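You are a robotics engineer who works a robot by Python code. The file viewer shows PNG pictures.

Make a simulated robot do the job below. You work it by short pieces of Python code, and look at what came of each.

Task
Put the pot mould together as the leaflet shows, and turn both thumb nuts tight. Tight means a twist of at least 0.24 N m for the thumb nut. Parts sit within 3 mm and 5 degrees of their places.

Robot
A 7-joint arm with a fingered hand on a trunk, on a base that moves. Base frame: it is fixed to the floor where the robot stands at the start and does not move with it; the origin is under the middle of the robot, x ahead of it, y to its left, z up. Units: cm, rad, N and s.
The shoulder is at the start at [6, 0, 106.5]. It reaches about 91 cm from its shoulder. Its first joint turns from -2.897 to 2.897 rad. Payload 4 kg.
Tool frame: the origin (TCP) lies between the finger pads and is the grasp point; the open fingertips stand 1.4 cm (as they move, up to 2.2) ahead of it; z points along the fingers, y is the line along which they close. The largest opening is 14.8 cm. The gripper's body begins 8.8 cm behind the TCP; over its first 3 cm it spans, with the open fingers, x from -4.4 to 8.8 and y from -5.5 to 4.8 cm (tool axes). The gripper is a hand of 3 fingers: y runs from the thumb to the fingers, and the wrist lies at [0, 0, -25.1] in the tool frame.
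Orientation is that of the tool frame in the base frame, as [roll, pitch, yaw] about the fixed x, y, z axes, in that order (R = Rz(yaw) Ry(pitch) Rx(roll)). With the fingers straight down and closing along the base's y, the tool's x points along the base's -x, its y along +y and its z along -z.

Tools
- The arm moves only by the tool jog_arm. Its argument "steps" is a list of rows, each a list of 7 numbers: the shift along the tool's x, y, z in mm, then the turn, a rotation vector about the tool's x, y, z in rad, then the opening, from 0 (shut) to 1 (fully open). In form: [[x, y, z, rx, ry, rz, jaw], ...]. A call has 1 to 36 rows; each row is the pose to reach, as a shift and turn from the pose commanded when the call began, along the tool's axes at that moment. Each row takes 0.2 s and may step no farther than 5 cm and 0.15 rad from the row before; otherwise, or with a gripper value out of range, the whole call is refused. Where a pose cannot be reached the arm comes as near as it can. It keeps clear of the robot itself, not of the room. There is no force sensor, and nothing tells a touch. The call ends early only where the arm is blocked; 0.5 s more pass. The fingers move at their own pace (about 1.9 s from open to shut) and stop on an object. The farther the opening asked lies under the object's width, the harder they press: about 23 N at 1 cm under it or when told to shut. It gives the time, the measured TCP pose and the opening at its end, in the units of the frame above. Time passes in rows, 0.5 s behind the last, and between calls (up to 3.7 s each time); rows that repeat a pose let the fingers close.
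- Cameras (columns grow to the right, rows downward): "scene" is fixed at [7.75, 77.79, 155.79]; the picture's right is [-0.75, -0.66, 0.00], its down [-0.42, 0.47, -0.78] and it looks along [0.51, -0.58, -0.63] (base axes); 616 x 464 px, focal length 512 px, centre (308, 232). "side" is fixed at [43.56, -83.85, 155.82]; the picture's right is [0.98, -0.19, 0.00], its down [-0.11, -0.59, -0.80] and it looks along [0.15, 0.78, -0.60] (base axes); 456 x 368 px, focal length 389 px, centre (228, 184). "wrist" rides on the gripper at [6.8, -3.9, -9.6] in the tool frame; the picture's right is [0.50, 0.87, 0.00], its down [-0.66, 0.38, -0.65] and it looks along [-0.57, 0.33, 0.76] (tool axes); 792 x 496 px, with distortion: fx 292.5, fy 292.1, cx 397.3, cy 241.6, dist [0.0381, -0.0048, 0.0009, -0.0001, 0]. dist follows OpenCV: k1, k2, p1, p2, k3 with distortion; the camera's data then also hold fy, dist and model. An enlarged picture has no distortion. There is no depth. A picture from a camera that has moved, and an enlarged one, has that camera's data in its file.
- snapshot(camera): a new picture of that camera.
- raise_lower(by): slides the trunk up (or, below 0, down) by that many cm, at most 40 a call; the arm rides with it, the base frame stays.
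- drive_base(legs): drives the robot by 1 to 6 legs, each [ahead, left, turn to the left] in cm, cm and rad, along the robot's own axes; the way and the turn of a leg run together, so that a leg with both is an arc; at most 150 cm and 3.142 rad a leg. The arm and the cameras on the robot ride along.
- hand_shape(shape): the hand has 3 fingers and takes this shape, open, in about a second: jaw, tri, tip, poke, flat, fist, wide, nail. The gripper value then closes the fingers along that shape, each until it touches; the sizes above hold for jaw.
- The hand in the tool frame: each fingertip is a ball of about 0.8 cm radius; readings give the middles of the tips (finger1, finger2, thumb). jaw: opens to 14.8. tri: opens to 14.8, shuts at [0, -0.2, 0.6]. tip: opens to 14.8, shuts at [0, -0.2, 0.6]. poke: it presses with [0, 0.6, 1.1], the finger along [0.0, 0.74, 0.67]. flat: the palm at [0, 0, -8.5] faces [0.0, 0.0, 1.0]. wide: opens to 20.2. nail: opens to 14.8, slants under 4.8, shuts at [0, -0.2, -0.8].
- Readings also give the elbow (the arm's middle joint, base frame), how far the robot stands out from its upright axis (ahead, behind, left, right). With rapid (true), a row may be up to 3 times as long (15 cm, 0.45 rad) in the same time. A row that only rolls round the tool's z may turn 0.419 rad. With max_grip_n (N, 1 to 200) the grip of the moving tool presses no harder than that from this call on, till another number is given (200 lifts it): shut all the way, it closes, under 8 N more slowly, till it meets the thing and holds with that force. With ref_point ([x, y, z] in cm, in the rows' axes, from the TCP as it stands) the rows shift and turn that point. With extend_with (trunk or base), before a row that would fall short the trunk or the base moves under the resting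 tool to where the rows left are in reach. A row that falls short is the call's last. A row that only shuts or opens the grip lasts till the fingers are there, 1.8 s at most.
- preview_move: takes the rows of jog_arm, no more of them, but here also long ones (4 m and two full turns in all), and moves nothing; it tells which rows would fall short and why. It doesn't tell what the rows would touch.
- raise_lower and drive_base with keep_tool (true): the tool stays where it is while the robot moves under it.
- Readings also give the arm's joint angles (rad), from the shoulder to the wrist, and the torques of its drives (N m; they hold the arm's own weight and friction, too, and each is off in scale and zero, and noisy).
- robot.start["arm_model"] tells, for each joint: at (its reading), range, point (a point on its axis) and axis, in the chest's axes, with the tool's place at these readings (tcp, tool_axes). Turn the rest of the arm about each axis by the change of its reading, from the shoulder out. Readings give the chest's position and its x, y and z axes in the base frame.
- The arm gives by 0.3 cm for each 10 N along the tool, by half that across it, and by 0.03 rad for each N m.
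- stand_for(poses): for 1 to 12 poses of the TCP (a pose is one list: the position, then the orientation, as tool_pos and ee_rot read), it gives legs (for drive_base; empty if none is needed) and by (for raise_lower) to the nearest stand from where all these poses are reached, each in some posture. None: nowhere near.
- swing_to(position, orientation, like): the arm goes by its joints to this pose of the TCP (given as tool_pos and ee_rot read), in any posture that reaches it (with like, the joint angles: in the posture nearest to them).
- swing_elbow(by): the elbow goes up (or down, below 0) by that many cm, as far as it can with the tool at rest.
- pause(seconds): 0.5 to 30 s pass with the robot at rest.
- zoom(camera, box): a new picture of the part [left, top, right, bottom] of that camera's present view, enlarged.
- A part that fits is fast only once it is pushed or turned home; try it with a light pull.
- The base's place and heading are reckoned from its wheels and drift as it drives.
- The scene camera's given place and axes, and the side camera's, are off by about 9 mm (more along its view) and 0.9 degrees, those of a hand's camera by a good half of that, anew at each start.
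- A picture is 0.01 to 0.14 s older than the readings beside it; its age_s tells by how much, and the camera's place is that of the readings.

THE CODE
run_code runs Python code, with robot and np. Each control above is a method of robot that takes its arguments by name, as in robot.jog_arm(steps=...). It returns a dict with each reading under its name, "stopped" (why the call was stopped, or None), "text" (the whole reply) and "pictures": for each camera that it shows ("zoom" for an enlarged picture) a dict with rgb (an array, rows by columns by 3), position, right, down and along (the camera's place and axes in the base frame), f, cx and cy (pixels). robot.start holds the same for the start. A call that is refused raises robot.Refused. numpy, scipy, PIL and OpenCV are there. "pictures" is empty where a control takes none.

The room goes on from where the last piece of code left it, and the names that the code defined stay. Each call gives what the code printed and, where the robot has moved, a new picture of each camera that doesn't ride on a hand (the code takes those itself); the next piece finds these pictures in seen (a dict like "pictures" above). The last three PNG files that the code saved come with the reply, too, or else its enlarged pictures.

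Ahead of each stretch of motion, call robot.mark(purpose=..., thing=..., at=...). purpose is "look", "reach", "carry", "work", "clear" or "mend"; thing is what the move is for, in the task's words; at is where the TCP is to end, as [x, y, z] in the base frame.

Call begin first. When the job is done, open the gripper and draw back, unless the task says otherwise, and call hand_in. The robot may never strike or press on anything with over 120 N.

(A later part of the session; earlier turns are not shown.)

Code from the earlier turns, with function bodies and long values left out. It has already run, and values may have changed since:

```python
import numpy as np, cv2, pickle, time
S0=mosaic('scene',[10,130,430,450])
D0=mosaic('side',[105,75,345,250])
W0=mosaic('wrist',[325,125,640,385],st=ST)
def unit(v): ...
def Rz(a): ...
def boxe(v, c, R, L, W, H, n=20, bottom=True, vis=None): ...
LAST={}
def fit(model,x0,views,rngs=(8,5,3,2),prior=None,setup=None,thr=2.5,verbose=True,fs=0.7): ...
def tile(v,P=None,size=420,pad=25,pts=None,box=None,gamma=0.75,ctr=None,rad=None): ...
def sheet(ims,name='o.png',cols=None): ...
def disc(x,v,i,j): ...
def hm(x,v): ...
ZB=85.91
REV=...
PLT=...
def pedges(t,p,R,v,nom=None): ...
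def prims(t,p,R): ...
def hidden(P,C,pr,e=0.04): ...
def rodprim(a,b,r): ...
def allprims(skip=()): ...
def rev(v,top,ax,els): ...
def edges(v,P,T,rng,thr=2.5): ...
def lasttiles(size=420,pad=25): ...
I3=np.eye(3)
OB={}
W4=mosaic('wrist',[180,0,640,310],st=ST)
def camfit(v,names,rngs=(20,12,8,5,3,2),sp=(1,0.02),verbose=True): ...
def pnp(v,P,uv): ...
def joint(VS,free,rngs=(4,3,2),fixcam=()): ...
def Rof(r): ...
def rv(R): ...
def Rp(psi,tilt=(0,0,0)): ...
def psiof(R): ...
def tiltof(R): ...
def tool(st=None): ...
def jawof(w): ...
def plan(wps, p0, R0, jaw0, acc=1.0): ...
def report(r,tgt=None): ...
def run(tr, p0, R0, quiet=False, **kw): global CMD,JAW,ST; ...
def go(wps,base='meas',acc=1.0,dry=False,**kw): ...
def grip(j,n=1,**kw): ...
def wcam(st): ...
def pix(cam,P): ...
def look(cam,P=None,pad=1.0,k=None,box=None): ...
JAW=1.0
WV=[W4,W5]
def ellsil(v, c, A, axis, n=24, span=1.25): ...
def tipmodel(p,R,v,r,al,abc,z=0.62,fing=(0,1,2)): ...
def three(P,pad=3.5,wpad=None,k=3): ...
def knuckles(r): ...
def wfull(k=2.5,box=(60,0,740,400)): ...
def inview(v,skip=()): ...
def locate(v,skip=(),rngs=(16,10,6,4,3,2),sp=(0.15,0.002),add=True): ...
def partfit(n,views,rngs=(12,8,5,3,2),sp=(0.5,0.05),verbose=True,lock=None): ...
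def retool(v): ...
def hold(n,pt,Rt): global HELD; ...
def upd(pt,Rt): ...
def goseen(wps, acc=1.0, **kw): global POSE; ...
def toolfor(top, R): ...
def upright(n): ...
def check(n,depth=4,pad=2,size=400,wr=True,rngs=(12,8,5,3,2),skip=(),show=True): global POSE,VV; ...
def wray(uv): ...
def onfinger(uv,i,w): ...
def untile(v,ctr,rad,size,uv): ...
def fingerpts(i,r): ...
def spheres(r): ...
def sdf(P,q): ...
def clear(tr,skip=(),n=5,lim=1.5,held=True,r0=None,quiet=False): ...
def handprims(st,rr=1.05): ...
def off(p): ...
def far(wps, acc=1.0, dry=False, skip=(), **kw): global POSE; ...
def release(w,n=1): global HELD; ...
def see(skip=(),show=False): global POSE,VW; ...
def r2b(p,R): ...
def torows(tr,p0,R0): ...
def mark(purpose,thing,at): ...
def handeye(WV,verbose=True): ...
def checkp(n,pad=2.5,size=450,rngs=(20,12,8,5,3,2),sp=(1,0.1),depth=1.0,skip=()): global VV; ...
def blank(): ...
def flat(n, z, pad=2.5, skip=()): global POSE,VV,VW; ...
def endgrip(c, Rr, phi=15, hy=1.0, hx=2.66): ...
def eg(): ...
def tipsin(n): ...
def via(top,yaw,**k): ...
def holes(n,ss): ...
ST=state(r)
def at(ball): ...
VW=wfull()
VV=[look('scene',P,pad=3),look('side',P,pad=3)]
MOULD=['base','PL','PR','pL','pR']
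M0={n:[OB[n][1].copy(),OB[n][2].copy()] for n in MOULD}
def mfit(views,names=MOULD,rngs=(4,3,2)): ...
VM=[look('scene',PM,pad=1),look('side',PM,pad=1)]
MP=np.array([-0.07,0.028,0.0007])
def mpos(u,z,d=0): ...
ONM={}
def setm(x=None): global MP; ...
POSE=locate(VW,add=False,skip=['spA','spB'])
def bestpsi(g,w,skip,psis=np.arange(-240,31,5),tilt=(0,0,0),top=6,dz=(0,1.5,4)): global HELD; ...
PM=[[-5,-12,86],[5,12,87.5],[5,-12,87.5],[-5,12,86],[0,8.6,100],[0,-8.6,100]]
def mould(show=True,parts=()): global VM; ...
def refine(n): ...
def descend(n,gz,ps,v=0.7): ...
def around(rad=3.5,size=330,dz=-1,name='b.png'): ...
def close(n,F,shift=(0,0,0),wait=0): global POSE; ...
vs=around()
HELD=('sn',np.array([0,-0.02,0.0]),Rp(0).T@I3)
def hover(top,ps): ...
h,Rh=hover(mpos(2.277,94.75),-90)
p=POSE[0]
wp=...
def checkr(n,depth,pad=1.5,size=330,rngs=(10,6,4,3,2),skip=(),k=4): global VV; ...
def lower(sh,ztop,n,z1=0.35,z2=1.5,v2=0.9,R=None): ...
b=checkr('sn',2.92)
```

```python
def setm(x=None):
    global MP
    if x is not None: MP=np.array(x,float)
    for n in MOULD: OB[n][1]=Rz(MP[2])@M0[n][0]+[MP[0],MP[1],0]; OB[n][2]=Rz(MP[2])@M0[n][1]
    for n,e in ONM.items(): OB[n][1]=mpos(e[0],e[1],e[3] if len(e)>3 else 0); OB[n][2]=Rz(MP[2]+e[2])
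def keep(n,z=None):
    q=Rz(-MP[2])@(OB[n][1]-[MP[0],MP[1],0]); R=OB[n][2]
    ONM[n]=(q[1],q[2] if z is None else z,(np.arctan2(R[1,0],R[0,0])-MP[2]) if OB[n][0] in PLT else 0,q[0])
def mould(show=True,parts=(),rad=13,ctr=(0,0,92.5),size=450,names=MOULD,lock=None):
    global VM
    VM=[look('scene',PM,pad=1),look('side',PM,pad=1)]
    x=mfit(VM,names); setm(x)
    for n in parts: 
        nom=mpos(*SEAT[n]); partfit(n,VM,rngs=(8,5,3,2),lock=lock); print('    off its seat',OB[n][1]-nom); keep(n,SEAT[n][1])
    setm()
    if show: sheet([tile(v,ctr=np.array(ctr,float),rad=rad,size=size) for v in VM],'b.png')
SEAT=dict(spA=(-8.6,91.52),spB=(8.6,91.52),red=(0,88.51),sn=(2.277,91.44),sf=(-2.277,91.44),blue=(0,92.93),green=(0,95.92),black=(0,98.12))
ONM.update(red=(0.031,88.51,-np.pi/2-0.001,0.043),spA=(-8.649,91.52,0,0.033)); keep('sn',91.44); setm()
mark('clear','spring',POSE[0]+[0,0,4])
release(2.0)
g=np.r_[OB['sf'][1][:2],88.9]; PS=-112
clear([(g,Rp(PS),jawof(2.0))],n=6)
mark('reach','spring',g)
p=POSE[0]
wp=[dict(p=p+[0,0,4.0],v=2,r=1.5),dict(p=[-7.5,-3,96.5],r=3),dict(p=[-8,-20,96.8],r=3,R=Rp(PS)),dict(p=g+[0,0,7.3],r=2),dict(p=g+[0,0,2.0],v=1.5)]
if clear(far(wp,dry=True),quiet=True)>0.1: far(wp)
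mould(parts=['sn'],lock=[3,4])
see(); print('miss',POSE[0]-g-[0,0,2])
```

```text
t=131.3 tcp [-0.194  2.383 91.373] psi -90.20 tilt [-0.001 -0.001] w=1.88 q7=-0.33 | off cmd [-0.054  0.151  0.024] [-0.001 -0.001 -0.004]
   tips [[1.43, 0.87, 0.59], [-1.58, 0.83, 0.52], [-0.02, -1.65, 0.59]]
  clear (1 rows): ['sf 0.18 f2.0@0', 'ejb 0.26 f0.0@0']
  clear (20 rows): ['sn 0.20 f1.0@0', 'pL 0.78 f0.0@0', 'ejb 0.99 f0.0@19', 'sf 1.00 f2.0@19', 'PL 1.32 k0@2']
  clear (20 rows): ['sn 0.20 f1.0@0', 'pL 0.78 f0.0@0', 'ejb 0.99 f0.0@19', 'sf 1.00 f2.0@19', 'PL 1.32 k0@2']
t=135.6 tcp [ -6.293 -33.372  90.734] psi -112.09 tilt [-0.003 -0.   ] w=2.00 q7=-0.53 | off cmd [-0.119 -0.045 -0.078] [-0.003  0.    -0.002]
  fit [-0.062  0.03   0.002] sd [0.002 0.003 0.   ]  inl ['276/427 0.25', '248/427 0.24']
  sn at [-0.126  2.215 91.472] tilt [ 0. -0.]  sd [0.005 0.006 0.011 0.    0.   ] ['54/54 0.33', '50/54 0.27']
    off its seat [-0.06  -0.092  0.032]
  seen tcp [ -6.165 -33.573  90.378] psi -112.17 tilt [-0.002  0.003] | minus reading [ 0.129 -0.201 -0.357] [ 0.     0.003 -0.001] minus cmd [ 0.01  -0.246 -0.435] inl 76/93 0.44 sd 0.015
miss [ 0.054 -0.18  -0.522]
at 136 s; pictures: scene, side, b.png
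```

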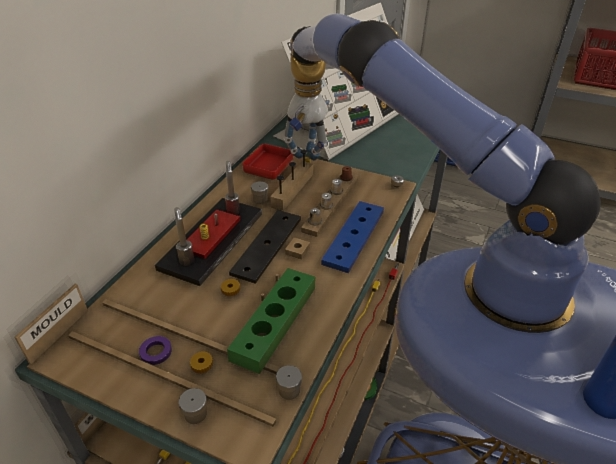

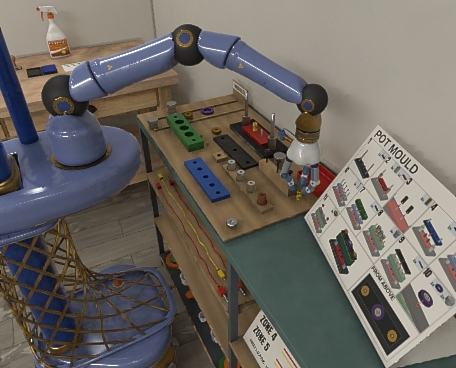

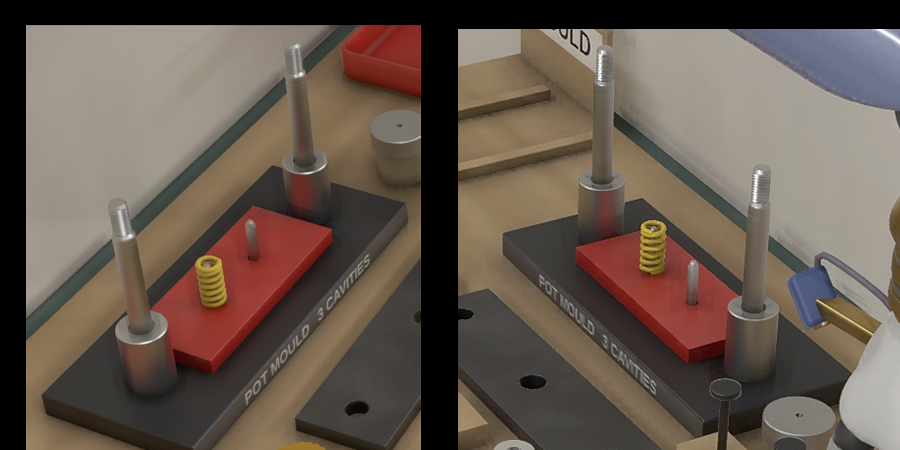

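```python
WV.pop()
for n,t in(('ejb','ejb'),('cb','cb'),('wb','wb')):
    p0,R0=OB[n][1].copy(),OB[n][2].copy(); L,W,H,hs=PLT[t]
    def m(x,v):
        vis=[unit(v.pos-(p0+n_*h_/2))@n_>0.08 for n_,h_ in ((R0[:,1],W),(-R0[:,0],L),(-R0[:,1],W),(R0[:,0],L))]
        return boxe(v,x[:3],R0,x[3],x[4],H,n=40,vis=vis,bottom=False)
    x=fit(m,np.r_[p0,L,W],[S0,D0,W0,W4],rngs=(6,4,3,2),thr=1.5); OB[n][1]=x[:3]; PLT[t]=(x[3],x[4],x[2]-ZB,hs)
def inview(v,skip=()):
    out=[]
    for n,(t,p,R) in OB.items():
        if n in skip or t in('rail','tray','pot'): continue
        P=pedges(t,p,R,v)[0]; z=(P-v.pos)@v.R[:,2]; uv=v.proj(P); h,w=v.img.shape[:2]
        if ((z>2)&(uv[:,0]>0)&(uv[:,0]<w)&(uv[:,1]>0)&(uv[:,1]<h)).sum()>10: out.append(n)
    return out
_loc=locate
def locate(v,skip=(),rngs=(16,10,6,4,3,2),sp=(0.03,0.0004),add=True): return _loc(v,skip,rngs,sp,add)
VW.pos,VW.R=wcam(ST); POSE=locate(VW); sheet(lasttiles(800),'a.png'); refine('sf')
```

```text
fit [ -7.078 -23.252  88.93   16.17    3.046] sd [0.003 0.002 0.004 0.004 0.003]  inl ['107/120 0.16', '111/120 0.11', '116/120 0.09', '110/120 0.12']
  fit [-17.185 -22.255  87.292  24.251   3.64 ] sd [0.002 0.003 0.004 0.005 0.003]  inl ['79/120 0.18', '85/120 0.15', '100/120 0.15', '79/120 0.12']
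  fit [-17.188  -4.559  87.295   4.023   3.623] sd [0.002 0.002 0.003 0.004 0.003]  inl ['120/120 0.06', '120/120 0.09', '120/120 0.05', '120/120 0.08']
  seen tcp [ -6.179 -33.488  90.643] psi -112.11 tilt [-0.003 -0.001] | minus reading [ 0.114 -0.117 -0.092] [-0.    -0.001 -0.   ] minus cmd [-0.005 -0.162 -0.169] inl 106/133 0.42 sd 0.008
  sf by hand camera [ 0.006  0.02  -0.   ] [0.005 0.017] 35
at 136 s; pictures: a.png
```

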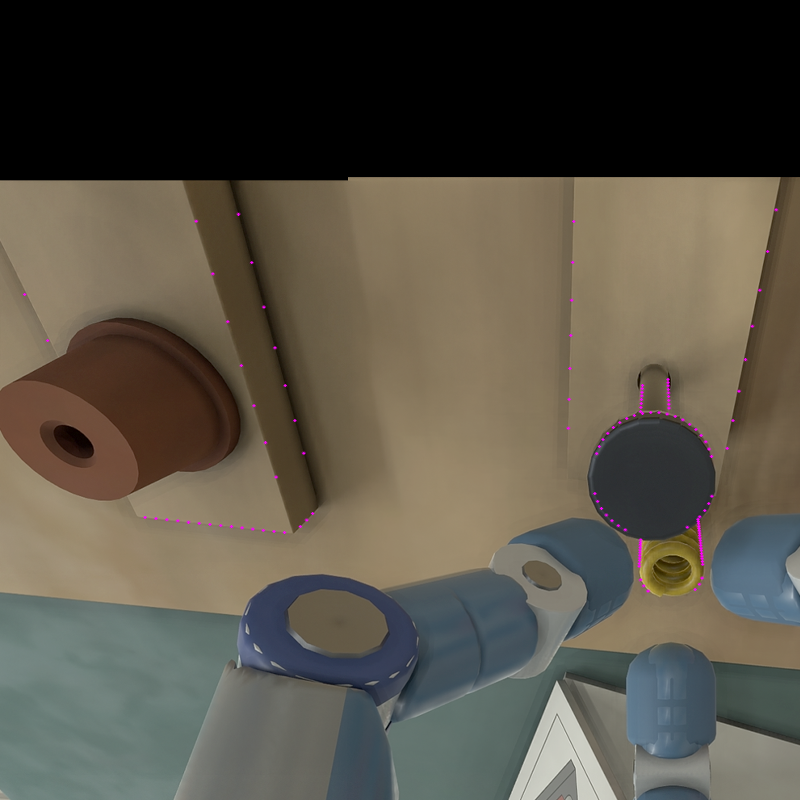

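```python
REV['ej']=([('c',0.02,0.785,'far'),('c',0.28,0.785,'near'),('s',0.5,0.225,7.1,0.225,30)],[(0,0.3,0.785),(0.3,7.25,0.225)])
VW.pos,VW.R=wcam(ST); WV.pop(); POSE=locate(VW)
g=descend('sf',88.9,PS); vs=around()
o=OB['sf'][1].copy(); partfit('sf',vs,rngs=(5,3,2),lock=[2,3,4]); print(OB['sf'][1]-POSE[0])
```

```text
seen tcp [ -6.168 -33.466  90.646] psi -112.08 tilt [-0.003 -0.   ] | minus reading [ 0.126 -0.094 -0.088] [-0.001  0.     0.   ] minus cmd [ 0.007 -0.139 -0.166] inl 105/144 0.55 sd 0.008
t=136.9 tcp [ -6.302 -33.328  89.048] psi -112.09 tilt [-0.003 -0.   ] w=2.00 q7=-0.53 | off cmd [-0.084 -0.1   -0.018] [-0.006 -0.    -0.003]
  seen tcp [ -6.286 -33.354  88.989] psi -112.07 tilt [-0.003 -0.   ] | minus reading [ 0.016 -0.026 -0.06 ] [-0.  0.  0.] minus cmd [-0.068 -0.126 -0.078] inl 87/121 0.52 sd 0.006
  miss [-0.074  0.019  0.089]
  sf at [ -6.223 -33.37   88.888] tilt [-0.  0.]  sd [0.007 0.01  0.    0.    0.   ] ['12/12 0.41', '35/39 0.21', '2/6 1.88']
[ 0.063 -0.016 -0.101]
at 137 s; pictures: scene, side, b.png
```

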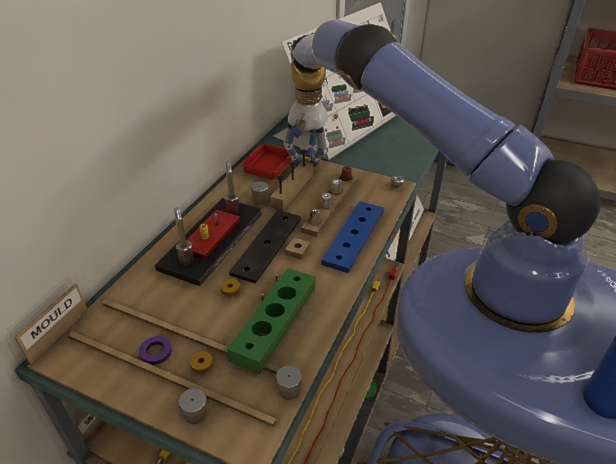

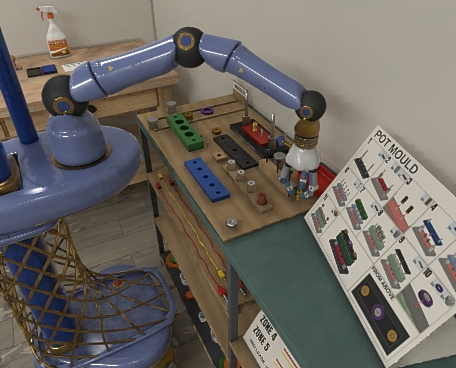

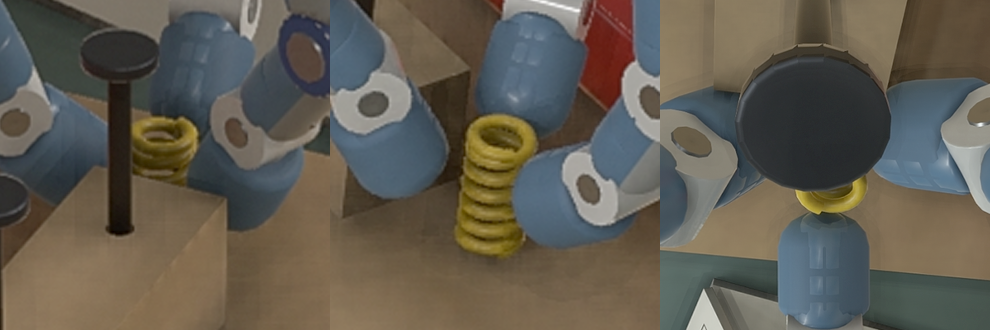

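```python
close('sf',5,(0.06,-0.02,-0.1))
HELD=('sf',np.array([-0.05,-0.02,0.0]),POSE[1].T@I3); upd(*POSE)
h,Rh=hover(mpos(-2.277,94.75),-90)
mark('carry','spring',h-[0,0,3.2])
p=POSE[0]
wp=[dict(p=p+[0,0,9.0],v=2.5,r=1.8),dict(p=[-7.5,-24,98.3],r=3),dict(p=[-7.0,-7,98],R=Rh,r=3),dict(p=h+[0,0,1.3],r=1.2),dict(p=h,v=1)]
assert clear(far(wp,dry=True),quiet=True)>0.1
far(wp)
b=checkr('sf',2.92); print(b-OB['pR'][1])
```

```text
t=138.2 tcp [ -6.226 -33.203  89.048] psi -112.09 tilt [-0.003 -0.   ] w=1.17 q7=-0.53 | off cmd [-0.067  0.045  0.082] [-0.006 -0.    -0.003]
   tips [[1.05, 0.62, 0.61], [-1.19, 0.72, 0.57], [-0.01, -1.43, 0.62]]
  clear (18 rows): ['PR -0.61 f1.1@13', 'ejb 0.28 f0.0@0', 'board 0.84 held@0', 'pR 0.94 held@17']
Traceback (most recent call last):
  File "code88", line 8, in <module>
    assert clear(far(wp,dry=True),quiet=True)>0.1
           ^^^^^^^^^^^^^^^^^^^^^^^^^^^^^^^^^^^^^^
AssertionError
at 138 s; pictures: scene, side
```

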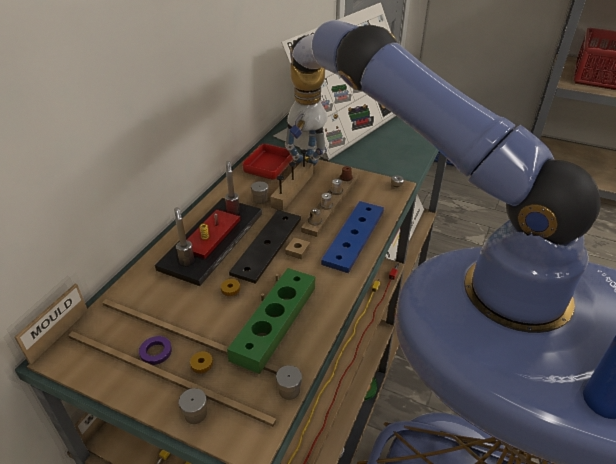

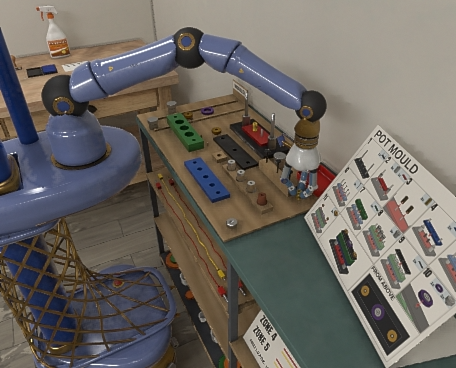

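```python
wp=[dict(p=p+[0,0,9.0],v=2.5,r=1.8),dict(p=[-7.5,-24,98.3],r=3),dict(p=[-7.0,-2.3,98],R=Rh,r=3.5),dict(p=h+[0,0,1.3],r=1.2),dict(p=h,v=1)]
assert clear(far(wp,dry=True),quiet=True)>0.1
far(wp)
b=checkr('sf',2.92); print(b-OB['pR'][1])
```

```text
clear (19 rows): ['ejb 0.28 f0.0@0', 'PR 0.56 k1@14', 'board 0.83 held@0', 'pR 0.94 held@18']
  clear (19 rows): ['ejb 0.28 f0.0@0', 'PR 0.56 k1@14', 'board 0.83 held@0', 'pR 0.94 held@18']
t=142.3 tcp [-0.173 -2.378 94.707] psi -90.20 tilt [0.006 0.001] w=1.21 q7=-0.40 | off cmd [ 0.016 -0.12  -0.195] [ 0.005  0.001 -0.004]
  seen tcp [-0.104 -2.34  94.687] psi -90.07 tilt [0.003 0.   ] | minus reading [ 0.069  0.037 -0.019] [-0.003 -0.     0.002] minus cmd [ 0.085 -0.082 -0.214] inl 615/746 0.53 sd 0.005
  sf at [-0.135 -2.455 94.676] tilt [0.039 0.001]  sd [0.017 0.024 0.012 0.01  0.007] ['23/25 0.35', '23/30 0.62', '16/16 0.16']
  in hand [-0.115 -0.031  0.011] tilt [-0.036  0.   ]
  bottom [-0.138 -2.342 91.758]
[-0.08  -0.095  0.474]
at 142 s; pictures: scene, side, b.png
```

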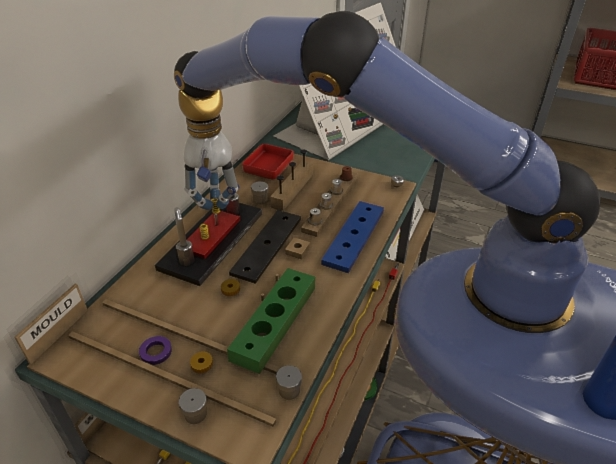

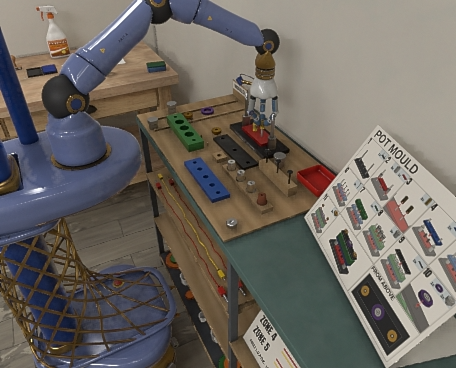

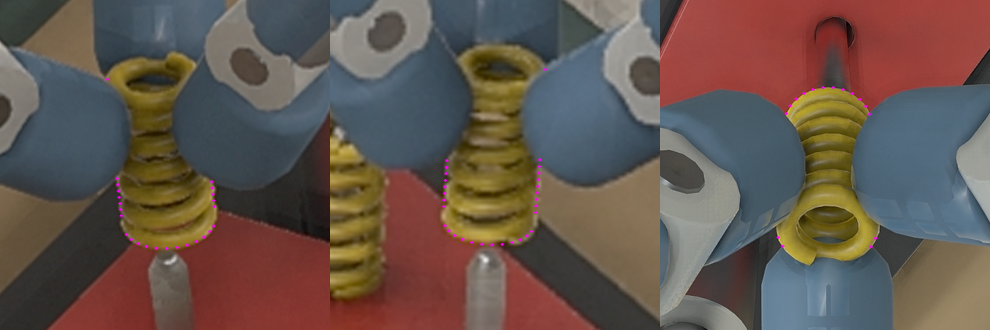

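```python
lower([0.08,0.14],91.52,'sf')
b=checkr('sf',2.92)
```

```text
t=143.9 tcp [-0.051 -2.162 91.819] psi -90.20 tilt [0.006 0.001] w=1.20 q7=-0.41 | off cmd [ 0.056 -0.036  0.074] [ 0.005  0.001 -0.004]
   [[1.05, 0.62, 0.61], [-1.19, 0.72, 0.57], [-0.08, -1.37, 0.56]] [-0.2, -13.85, -5.51, -4.4, 0.1, -0.05, -0.05]
  seen tcp [-0.025 -2.147 91.687] psi -90.07 tilt [0.005 0.001] | minus reading [ 0.025  0.015 -0.132] [-0.001  0.     0.002] minus cmd [ 0.081 -0.021 -0.059] inl 364/488 0.49 sd 0.004
  sf at [-0.031 -2.233 91.669] tilt [0.027 0.017]  sd [0.016 0.023 0.012 0.009 0.007] ['22/24 0.37', '23/29 0.48', '15/15 0.11']
  in hand [-0.086 -0.005  0.017] tilt [-0.022  0.016]
  bottom [-0.079 -2.154 88.751]
at 144 s; pictures: scene, side, b.png
```

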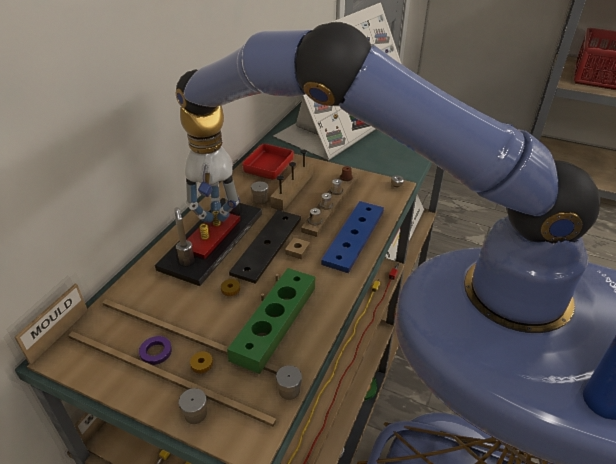

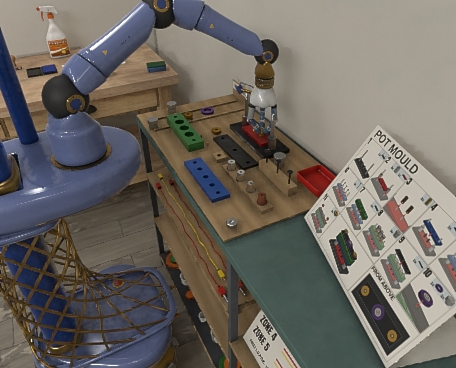

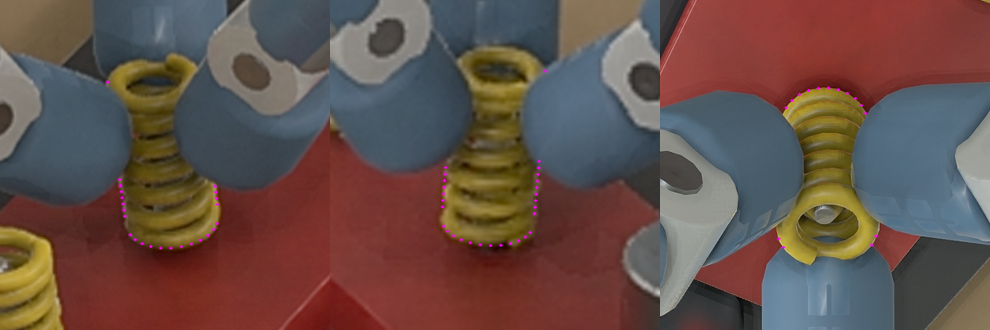

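```python
mark('clear','spring',POSE[0]+[0,0,4])
release(2.0); ONM['sf']=(-2.277,91.44,0); setm()
def stdgrip(n,du=0,h=None):
    c,R=OB[n][1:]; yaw=np.degrees(np.arctan2(R[1,0],R[0,0]))-90; g=c+Rz(np.radians(yaw))@[1.3,du,0]; return g,yaw-90
g,PS=stdgrip('blue'); g[2]=87.36
clear([(g,Rp(PS),jawof(8.9))],n=6)
mark('reach','blue plate',g)
p=POSE[0]
wp=[dict(p=p+[0,0,3.5],v=2,r=1.5),dict(p=[-7.5,-2.8,96],r=3),dict(p=[-20,-10,95],r=4,R=Rp(PS),jaw=jawof(8.9)),dict(p=g+[0,0,4.5],r=2),dict(p=g+[0,0,2.2],v=1.5)]
assert clear(far(wp,dry=True),quiet=True)>0.1
far(wp)
mould(parts=['sf'],lock=[3,4])
see(); print('miss',POSE[0]-g-[0,0,2.2])
```

```text
t=145.1 tcp [-0.061 -2.159 91.839] psi -90.09 tilt [0.006 0.001] w=1.98 q7=-0.41 | off cmd [ 0.046 -0.033  0.094] [ 0.005  0.001 -0.002]
   tips [[1.48, 0.87, 0.55], [-1.54, 0.92, 0.67], [0.03, -1.7, 0.54]]
  clear (1 rows): ['board 0.06 f0.0@0', 'blue 0.16 f0.0@0']
  clear (15 rows): ['PR 0.13 k1@3', 'sf 0.30 f1.0@0', 'pR 0.90 f1.0@0', 'sn 1.13 f0.0@0', 'blue 1.19 f0.0@14']
  clear (15 rows): ['PR 0.13 k1@3', 'sf 0.30 f1.0@0', 'pR 0.90 f1.0@0', 'sn 1.13 f0.0@0', 'blue 1.19 f0.0@14']
t=148.5 tcp [-24.627 -13.468  89.551] psi -90.09 tilt [0.002 0.001] w=8.87 q7=-1.00 | off cmd [-0.028  0.013  0.106] [0.002 0.001 0.   ]
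  fit [-0.062  0.03   0.002] sd [0.002 0.003 0.   ]  inl ['236/427 0.23', '220/427 0.25']
  sf at [ 0.023 -2.23  91.459] tilt [ 0. -0.]  sd [0.005 0.007 0.012 0.    0.   ] ['54/54 0.36', '45/54 0.21']
    off its seat [0.081 0.017 0.019]
  seen tcp [-24.555 -13.485  89.496] psi -90.14 tilt [0.002 0.001] | minus reading [ 0.072 -0.016 -0.055] [ 0.001 -0.    -0.001] minus cmd [ 0.044 -0.004  0.051] inl 533/624 0.31 sd 0.004
miss [ 0.105 -0.12  -0.064]
at 149 s; pictures: scene, side, b.png
```

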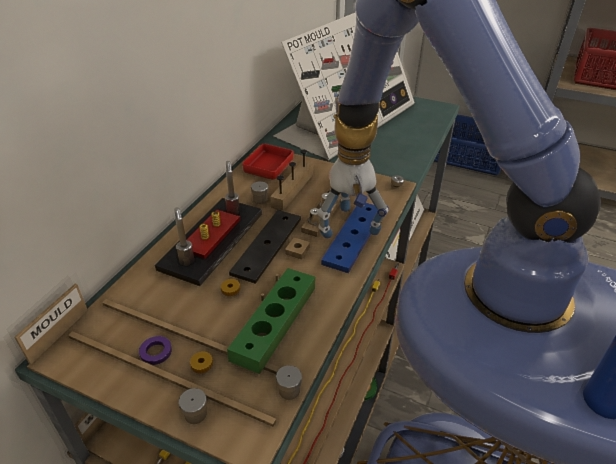

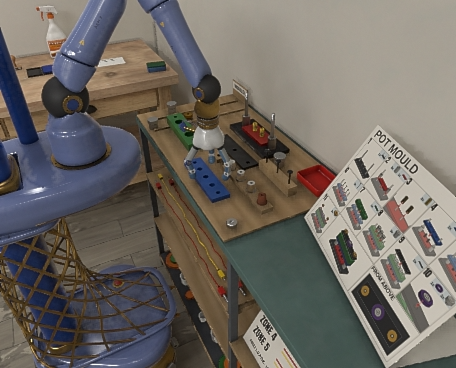

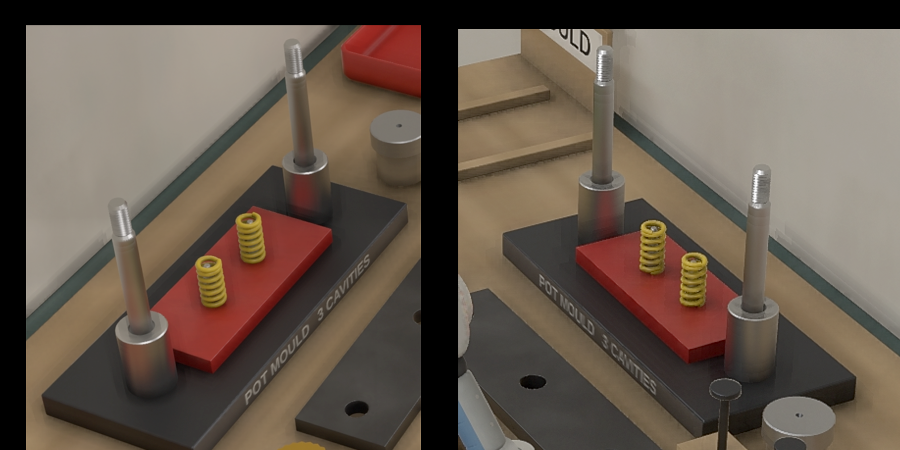

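```python
goseen([dict(p=g+[0,0,1.5],R=Rp(PS),v=0.7,r=0.3),dict(p=g,v=0.6)])
see(); print('miss',POSE[0]-g); tipsin('blue')
close('blue',12,(0,0,87.35-POSE[0][2]),wait=3)
hold('blue',*POSE); checkp('blue',depth=1.4,size=400); tipsin('blue'); print(ST['joint torques'])
```

```text
t=149.9 tcp [-24.78  -13.375  87.299] psi -90.09 tilt [-0.    -0.001] w=8.87 q7=-1.05 | off cmd [-0.078 -0.009 -0.009] [ 0.002 -0.    -0.   ]
  seen tcp [-24.664 -13.361  87.307] psi -90.14 tilt [-0.    -0.001] | minus reading [0.116 0.013 0.008] [ 0.    -0.    -0.001] minus cmd [ 0.037  0.005 -0.002] inl 418/503 0.39 sd 0.004
miss [-0.004  0.004 -0.053]
  tips in part [[4.48, -3.89, -0.61], [-4.49, -3.92, -0.52], [0.05, 3.92, -0.63]]
t=152.0 tcp [-24.827 -13.393  87.32 ] psi -90.09 tilt [-0.002 -0.   ] w=7.30 q7=-1.06 | off cmd [-0.125 -0.027 -0.032] [-0.     0.001 -0.   ]
   tips [[3.69, 2.29, 0.61], [-3.57, 2.22, 0.6], [-0.01, -4.73, 0.62]]
  in hand [-0.004 -1.296  0.032] tilt [-0.     0.001]
  seen tcp [-24.714 -13.407  87.372] psi -90.10 tilt [-0.002 -0.   ] | minus reading [ 0.113 -0.014  0.052] [ 0. -0. -0.] minus cmd [-0.013 -0.041  0.02 ] inl 287/337 0.24 sd 0.006
  blue at [-26.054 -13.343  87.312] tilt [-0.002 -0.005] yaw 1.5656 sd [0.002 0.003 0.003 0.    0.002] ['181/188 0.28', '193/194 0.29', '99/142 0.57']
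  in hand [ 0.062 -1.34   0.059] tilt [-0.    -0.005]
  tips in part [[3.64, -3.62, -0.57], [-3.62, -3.57, -0.56], [-0.08, 3.39, -0.55]]
[0.38, -8.49, -3.35, -2.08, 0.06, 0.26, -0.06]
at 152 s; pictures: scene, side, b.png
```

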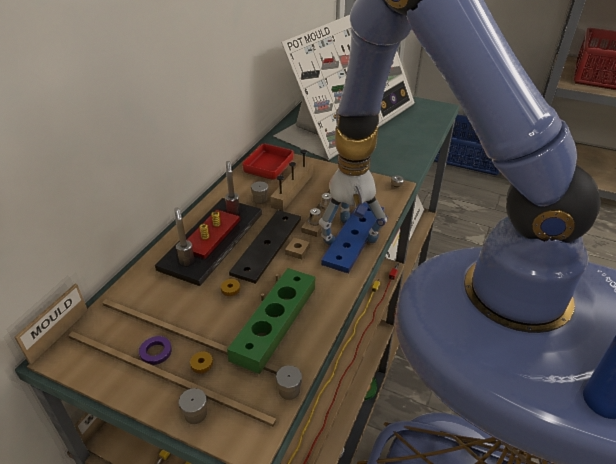

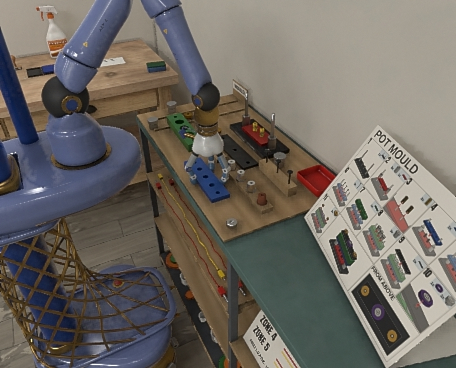

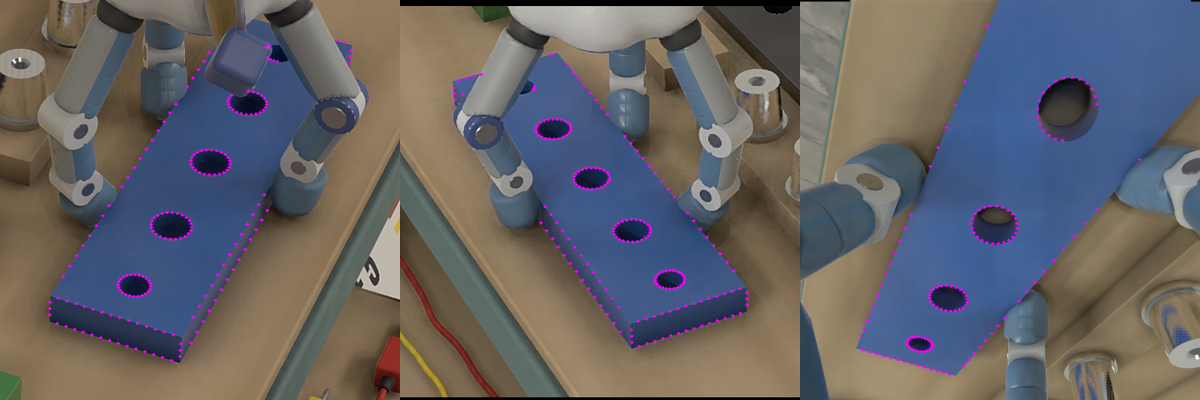

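```python
mark('carry','blue plate',[1.3,0,93.0])
p,R=POSE
run([(p+[0,0,z],R,0.0) for z in(0.06,0.12,0.18,0.28,0.55,0.9,1.15,1.2)],p,R); POSE=(p+[0,0,1.2],R); print(ST['fingertips'],ST['joint torques'])
upd(*POSE); checkp('blue',depth=1.4,size=400,rngs=(30,20,12,8,5,3,2)); tipsin('blue')
```

```text
t=154.1 tcp [-24.753 -13.318  88.622] psi -90.09 tilt [-0.    -0.001] w=6.51 q7=-1.02 | off cmd [-0.051  0.048  0.07 ] [ 0.002 -0.    -0.   ]
[[2.4, 1.92, 0.3], [-2.32, 2.0, 0.4], [-0.01, -4.73, 0.62]] [-0.2, -9.42, -4.26, -3.47, 0.04, 0.09, -0.03]
  seen tcp [-24.617 -13.404  88.633] psi -90.12 tilt [-0.    -0.001] | minus reading [ 0.137 -0.085  0.011] [ 0.     0.    -0.001] minus cmd [ 0.086 -0.038  0.081] inl 310/368 0.25 sd 0.006
  blue at [-26.118 -13.291  88.541] tilt [-0.019 -0.017] yaw 1.5814 sd [0.002 0.003 0.003 0.    0.002] ['169/187 0.34', '173/184 0.31', '94/135 0.57']
  in hand [ 0.109 -1.502  0.091] tilt [ 0.019 -0.016]
  tips in part [[2.25, -3.45, -0.22], [-2.47, -3.46, -0.41], [-0.07, 3.24, -0.48]]
at 154 s; pictures: scene, side, b.png
```

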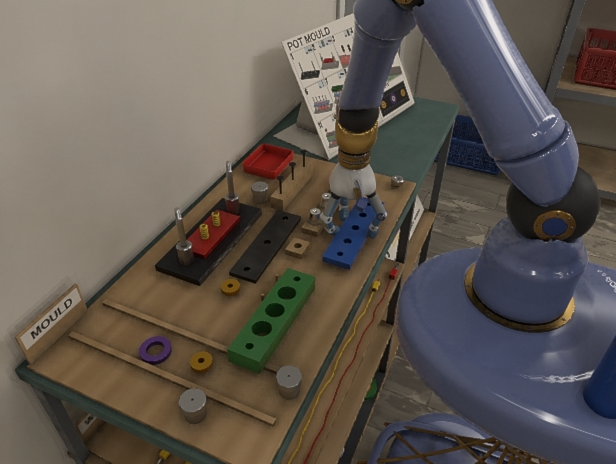

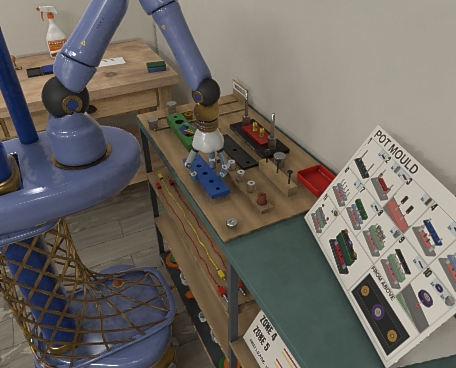

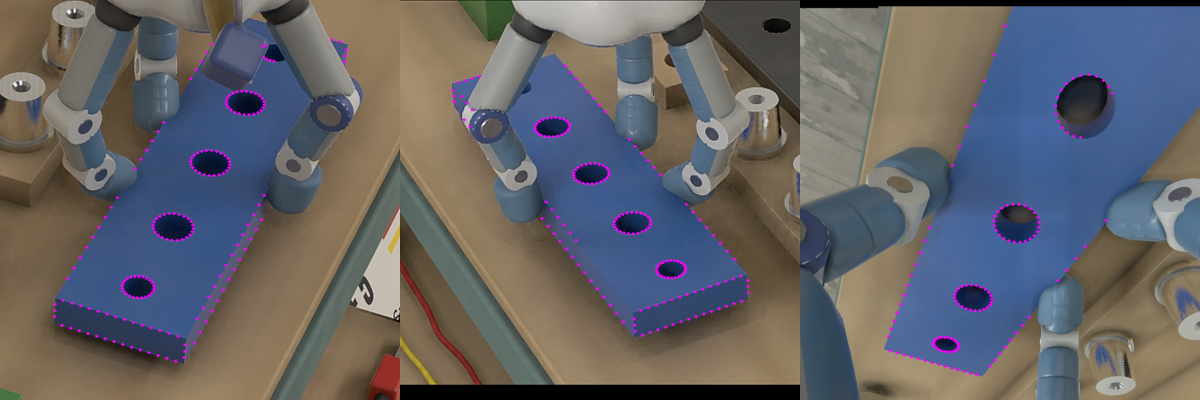

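```python
yw=90+np.degrees(MP[2])
goseen([via([-25.3,-12.0,92.5],yw,v=2.5)],acc=1.2); print(ST['fingertips'])
checkp('blue',depth=1.4,size=400); tipsin('blue')
```

```text
t=155.8 tcp [-23.834 -12.125  92.629] psi -90.49 tilt [0.013 0.013] w=6.54 q7=-0.89 | off cmd [ 0.051 -0.044  0.148] [-0.004 -0.003  0.002]
[[2.37, 1.79, 0.41], [-2.29, 1.78, 0.39], [-0.07, -4.8, 0.66]]
  seen tcp [-23.784 -12.179  92.568] psi -90.44 tilt [0.014 0.013] | minus reading [ 0.051 -0.054 -0.062] [0.001 0.    0.001] minus cmd [ 0.102 -0.098  0.086] inl 519/582 0.29 sd 0.006
  blue at [-25.375 -12.049  92.487] tilt [-0.018  0.001] yaw 1.5762 sd [0.002 0.003 0.003 0.    0.002] ['181/189 0.28', '181/184 0.23', '90/136 0.57']
  in hand [ 0.117 -1.591  0.103] tilt [ 0.032 -0.012]
  tips in part [[2.22, -3.41, -0.28], [-2.44, -3.34, -0.41], [-0.13, 3.22, -0.52]]
at 156 s; pictures: scene, side, b.png
```

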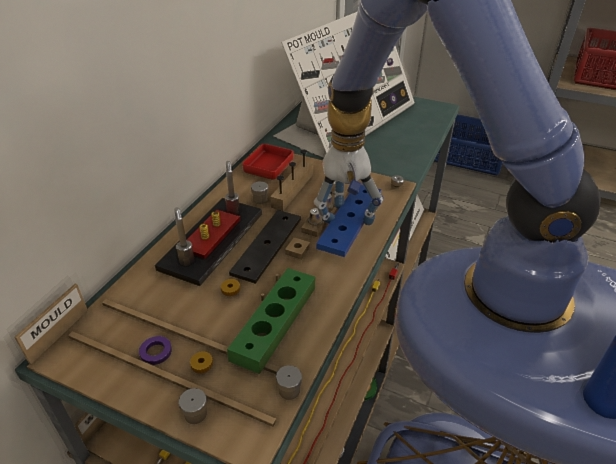

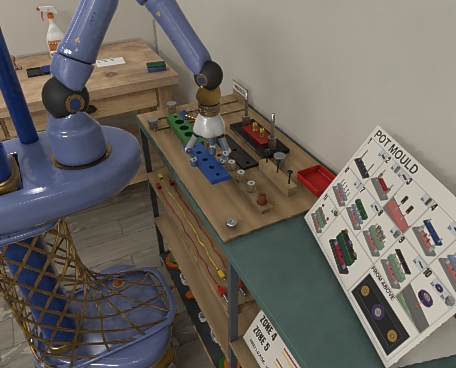

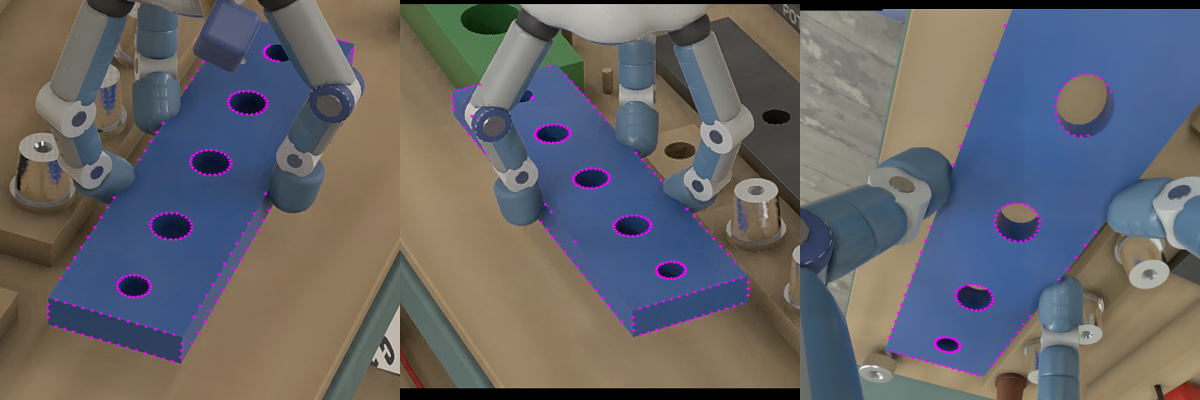

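```python
wp=[via([-17,-5,100.5],yw,r=5),via([-5.5,0,102.7],yw,r=2.5),via(mpos(0,102.1),yw,v=2)]
assert clear(far(wp,dry=True),quiet=True)>0.45
far(wp); print(ST['fingertips'])
checkp('blue',depth=1.4,size=400); tipsin('blue'); holes('blue',(-8.6,8.6)); print(OB['PR'][1],OB['PL'][1])
c3v=OB['blue'][1].copy(); R3=OB['blue'][2].copy(); partfit('blue',VV[:2],rngs=(3,2)); holes('blue',(-8.6,8.6))
```

```text
clear (14 rows): ['PR 0.70 held@13', 'PL 0.70 held@13']
  clear (14 rows): ['PR 0.70 held@13', 'PL 0.70 held@13']
t=159.0 tcp [  1.526  -0.226 102.156] psi -90.78 tilt [0.035 0.01 ] w=6.57 q7=-0.30 | off cmd [0.018 0.047 0.046] [ 0.003 -0.001 -0.003]
[[2.5, 1.69, 0.47], [-2.29, 1.78, 0.39], [0.03, -4.92, 0.6]]
  seen tcp [  1.625  -0.29  102.15 ] psi -90.80 tilt [0.034 0.01 ] | minus reading [ 0.099 -0.064 -0.006] [-0. -0. -0.] minus cmd [ 0.117 -0.017  0.041] inl 428/492 0.34 sd 0.011
  blue at [ -0.044  -0.157 102.005] tilt [-0.003  0.003] yaw 1.5679 sd [0.002 0.003 0.003 0.    0.001] ['185/203 0.29', '163/198 0.44', '82/131 0.74']
  in hand [ 0.105 -1.669  0.167] tilt [ 0.037 -0.008]
  tips in part [[2.37, -3.38, -0.24], [-2.42, -3.42, -0.34], [-0.02, 3.25, -0.41]]
  hole mouths below [[-0.073, -8.76, 100.628], [-0.022, 8.44, 100.582]]
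[ -0.048  -8.568 100.   ] [ -0.076   8.628 100.   ]
  blue at [ -0.089  -0.112 102.029] tilt [0.    0.004] yaw 1.5683 sd [0.004 0.004 0.003 0.    0.001] ['202/203 0.14', '199/201 0.14']
  hole mouths below [[-0.115, -8.712, 100.629], [-0.073, 8.488, 100.629]]
at 159 s; pictures: scene, side, b.png
```

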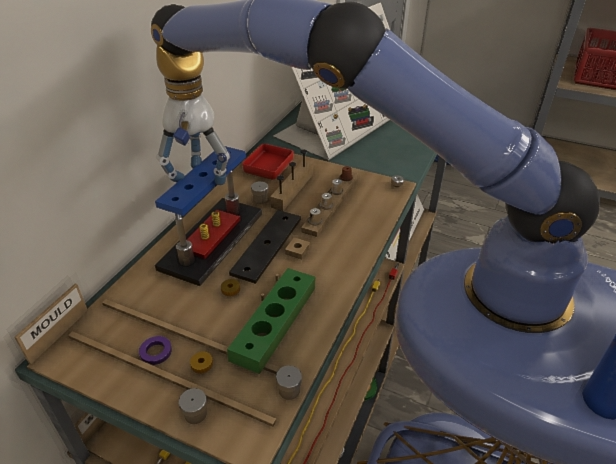

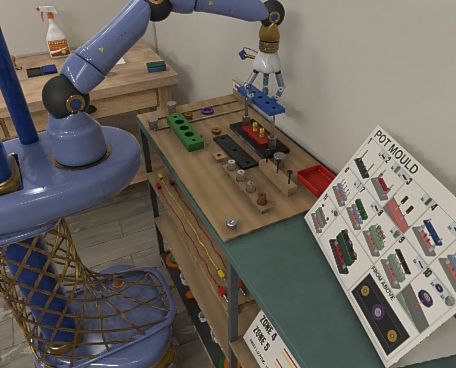

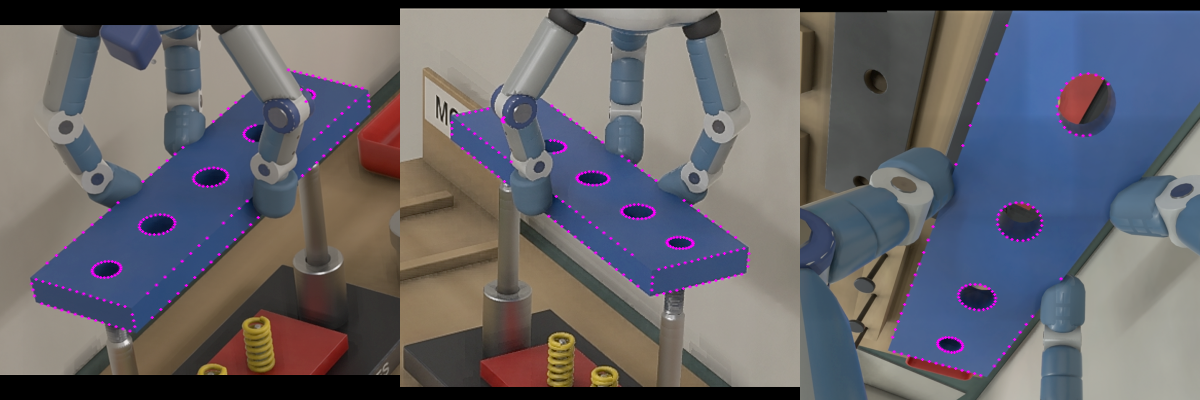

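```python
hold('blue',*POSE)
yw=90+np.degrees(MP[2])
wp=[via(mpos(0,101.7),yw,v=0.3,r=0.1),via(mpos(0,99.2),yw,v=0.7)]
for w in wp: print(np.round(w['p'],3), {k:v for k,v in w.items() if k not in('p','R')})
print(np.round(POSE[0],3))
wp3=via(mpos(0,93.0),yw,v=1.5)
mark('carry','blue plate',wp3['p'])
r=goseen(wp)
see()
checkp('blue')
print(tipsin('blue'))
```

```text
in hand [ 0.15  -1.715  0.145] tilt [ 0.034 -0.007]
[  1.652  -0.141 101.827] {'v': 0.3, 'r': 0.1}
[ 1.652 -0.141 99.327] {'v': 0.7}
[  1.625  -0.29  102.15 ]
t=161.1 tcp [ 1.489 -0.207 99.228] psi -90.32 tilt [0.036 0.011] w=6.57 q7=-0.32 | off cmd [-0.042 -0.076 -0.058] [0.004 0.002 0.001]
  seen tcp [ 1.645 -0.243 99.306] psi -90.33 tilt [0.035 0.01 ] | minus reading [ 0.157 -0.036  0.078] [-0.001 -0.001 -0.   ] minus cmd [ 0.115 -0.112  0.02 ] inl 322/394 0.39 sd 0.011
  seen tcp [ 1.645 -0.245 99.306] psi -90.34 tilt [0.035 0.01 ] | minus reading [ 0.156 -0.038  0.078] [-0.001 -0.001 -0.   ] minus cmd [ 0.114 -0.114  0.02 ] inl 333/410 0.39 sd 0.011
  blue at [-0.023 -0.092 99.184] tilt [-0.001 -0.   ] yaw 1.5764 sd [0.002 0.003 0.003 0.    0.001] ['187/195 0.29', '146/194 0.53', '86/134 0.69']
  in hand [ 0.138 -1.668  0.144] tilt [ 0.036 -0.01 ]
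  tips in part [[2.33, -3.38, -0.27], [-2.46, -3.42, -0.37], [-0.06, 3.26, -0.43]]
None
at 161 s; pictures: scene, side, b.png
```

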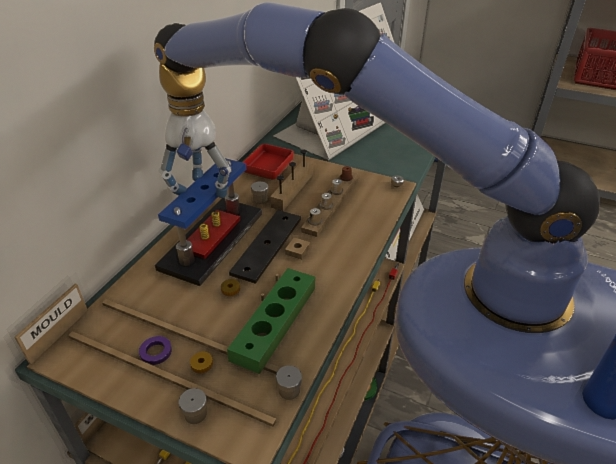

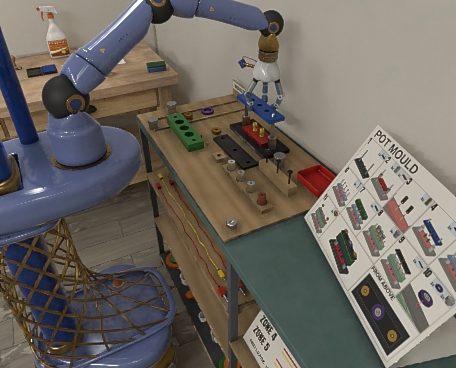

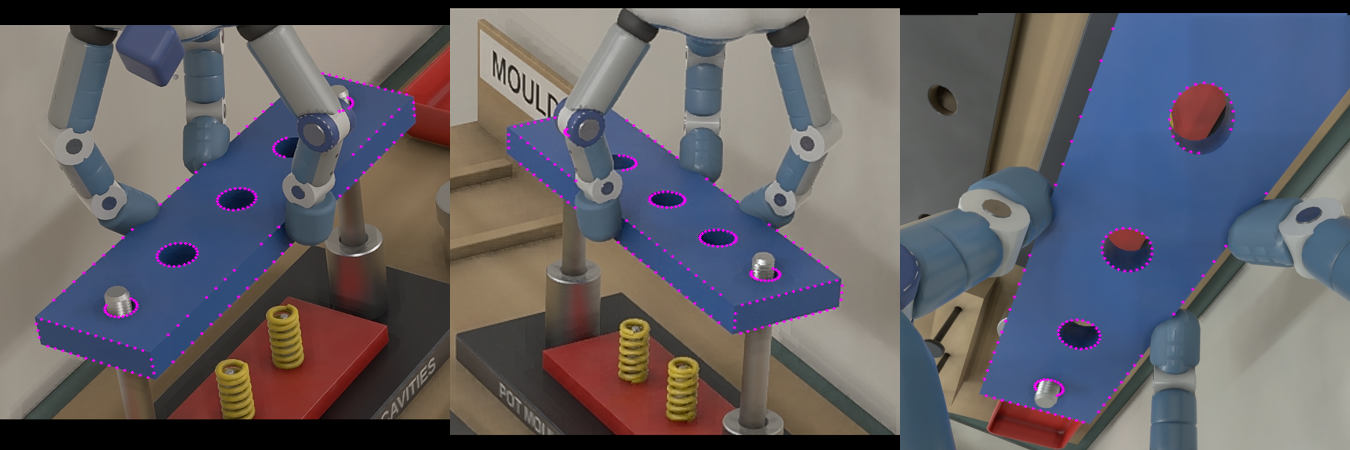

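```python
hold('blue',*POSE)
wp=[via(mpos(0,98.7),yw,v=0.6,r=0.2),via(mpos(0,96.5),yw,v=1.2,r=0.2),via(mpos(0,93.0),yw,v=2.0)]
r=goseen(wp)
see()
checkp('blue')
tipsin('blue')
```

```text
in hand [ 0.138 -1.668  0.144] tilt [ 0.036 -0.01 ]
t=163.0 tcp [ 1.448 -0.083 93.11 ] psi -90.26 tilt [0.034 0.011] w=6.60 q7=-0.36 | off cmd [-0.053 -0.049  0.008] [0.001 0.002 0.006]
  seen tcp [ 1.539 -0.175 93.057] psi -90.24 tilt [0.033 0.009] | minus reading [ 0.09  -0.091 -0.053] [-0.    -0.001  0.   ] minus cmd [ 0.037 -0.14  -0.045] inl 116/152 0.46 sd 0.01
  seen tcp [ 1.54  -0.176 93.058] psi -90.24 tilt [0.033 0.009] | minus reading [ 0.092 -0.093 -0.052] [-0.    -0.001  0.   ] minus cmd [ 0.039 -0.142 -0.044] inl 118/158 0.50 sd 0.01
  blue at [-0.121  0.006 92.977] tilt [ 0.    -0.004] yaw 1.5734 sd [0.002 0.003 0.003 0.    0.001] ['185/191 0.14', '187/189 0.19', '113/130 0.30']
  in hand [ 0.172 -1.661  0.103] tilt [ 0.033 -0.014]
  tips in part [[2.32, -3.36, -0.34], [-2.47, -3.42, -0.42], [-0.1, 3.27, -0.46]]
at 163 s; pictures: scene, side, b.png
```

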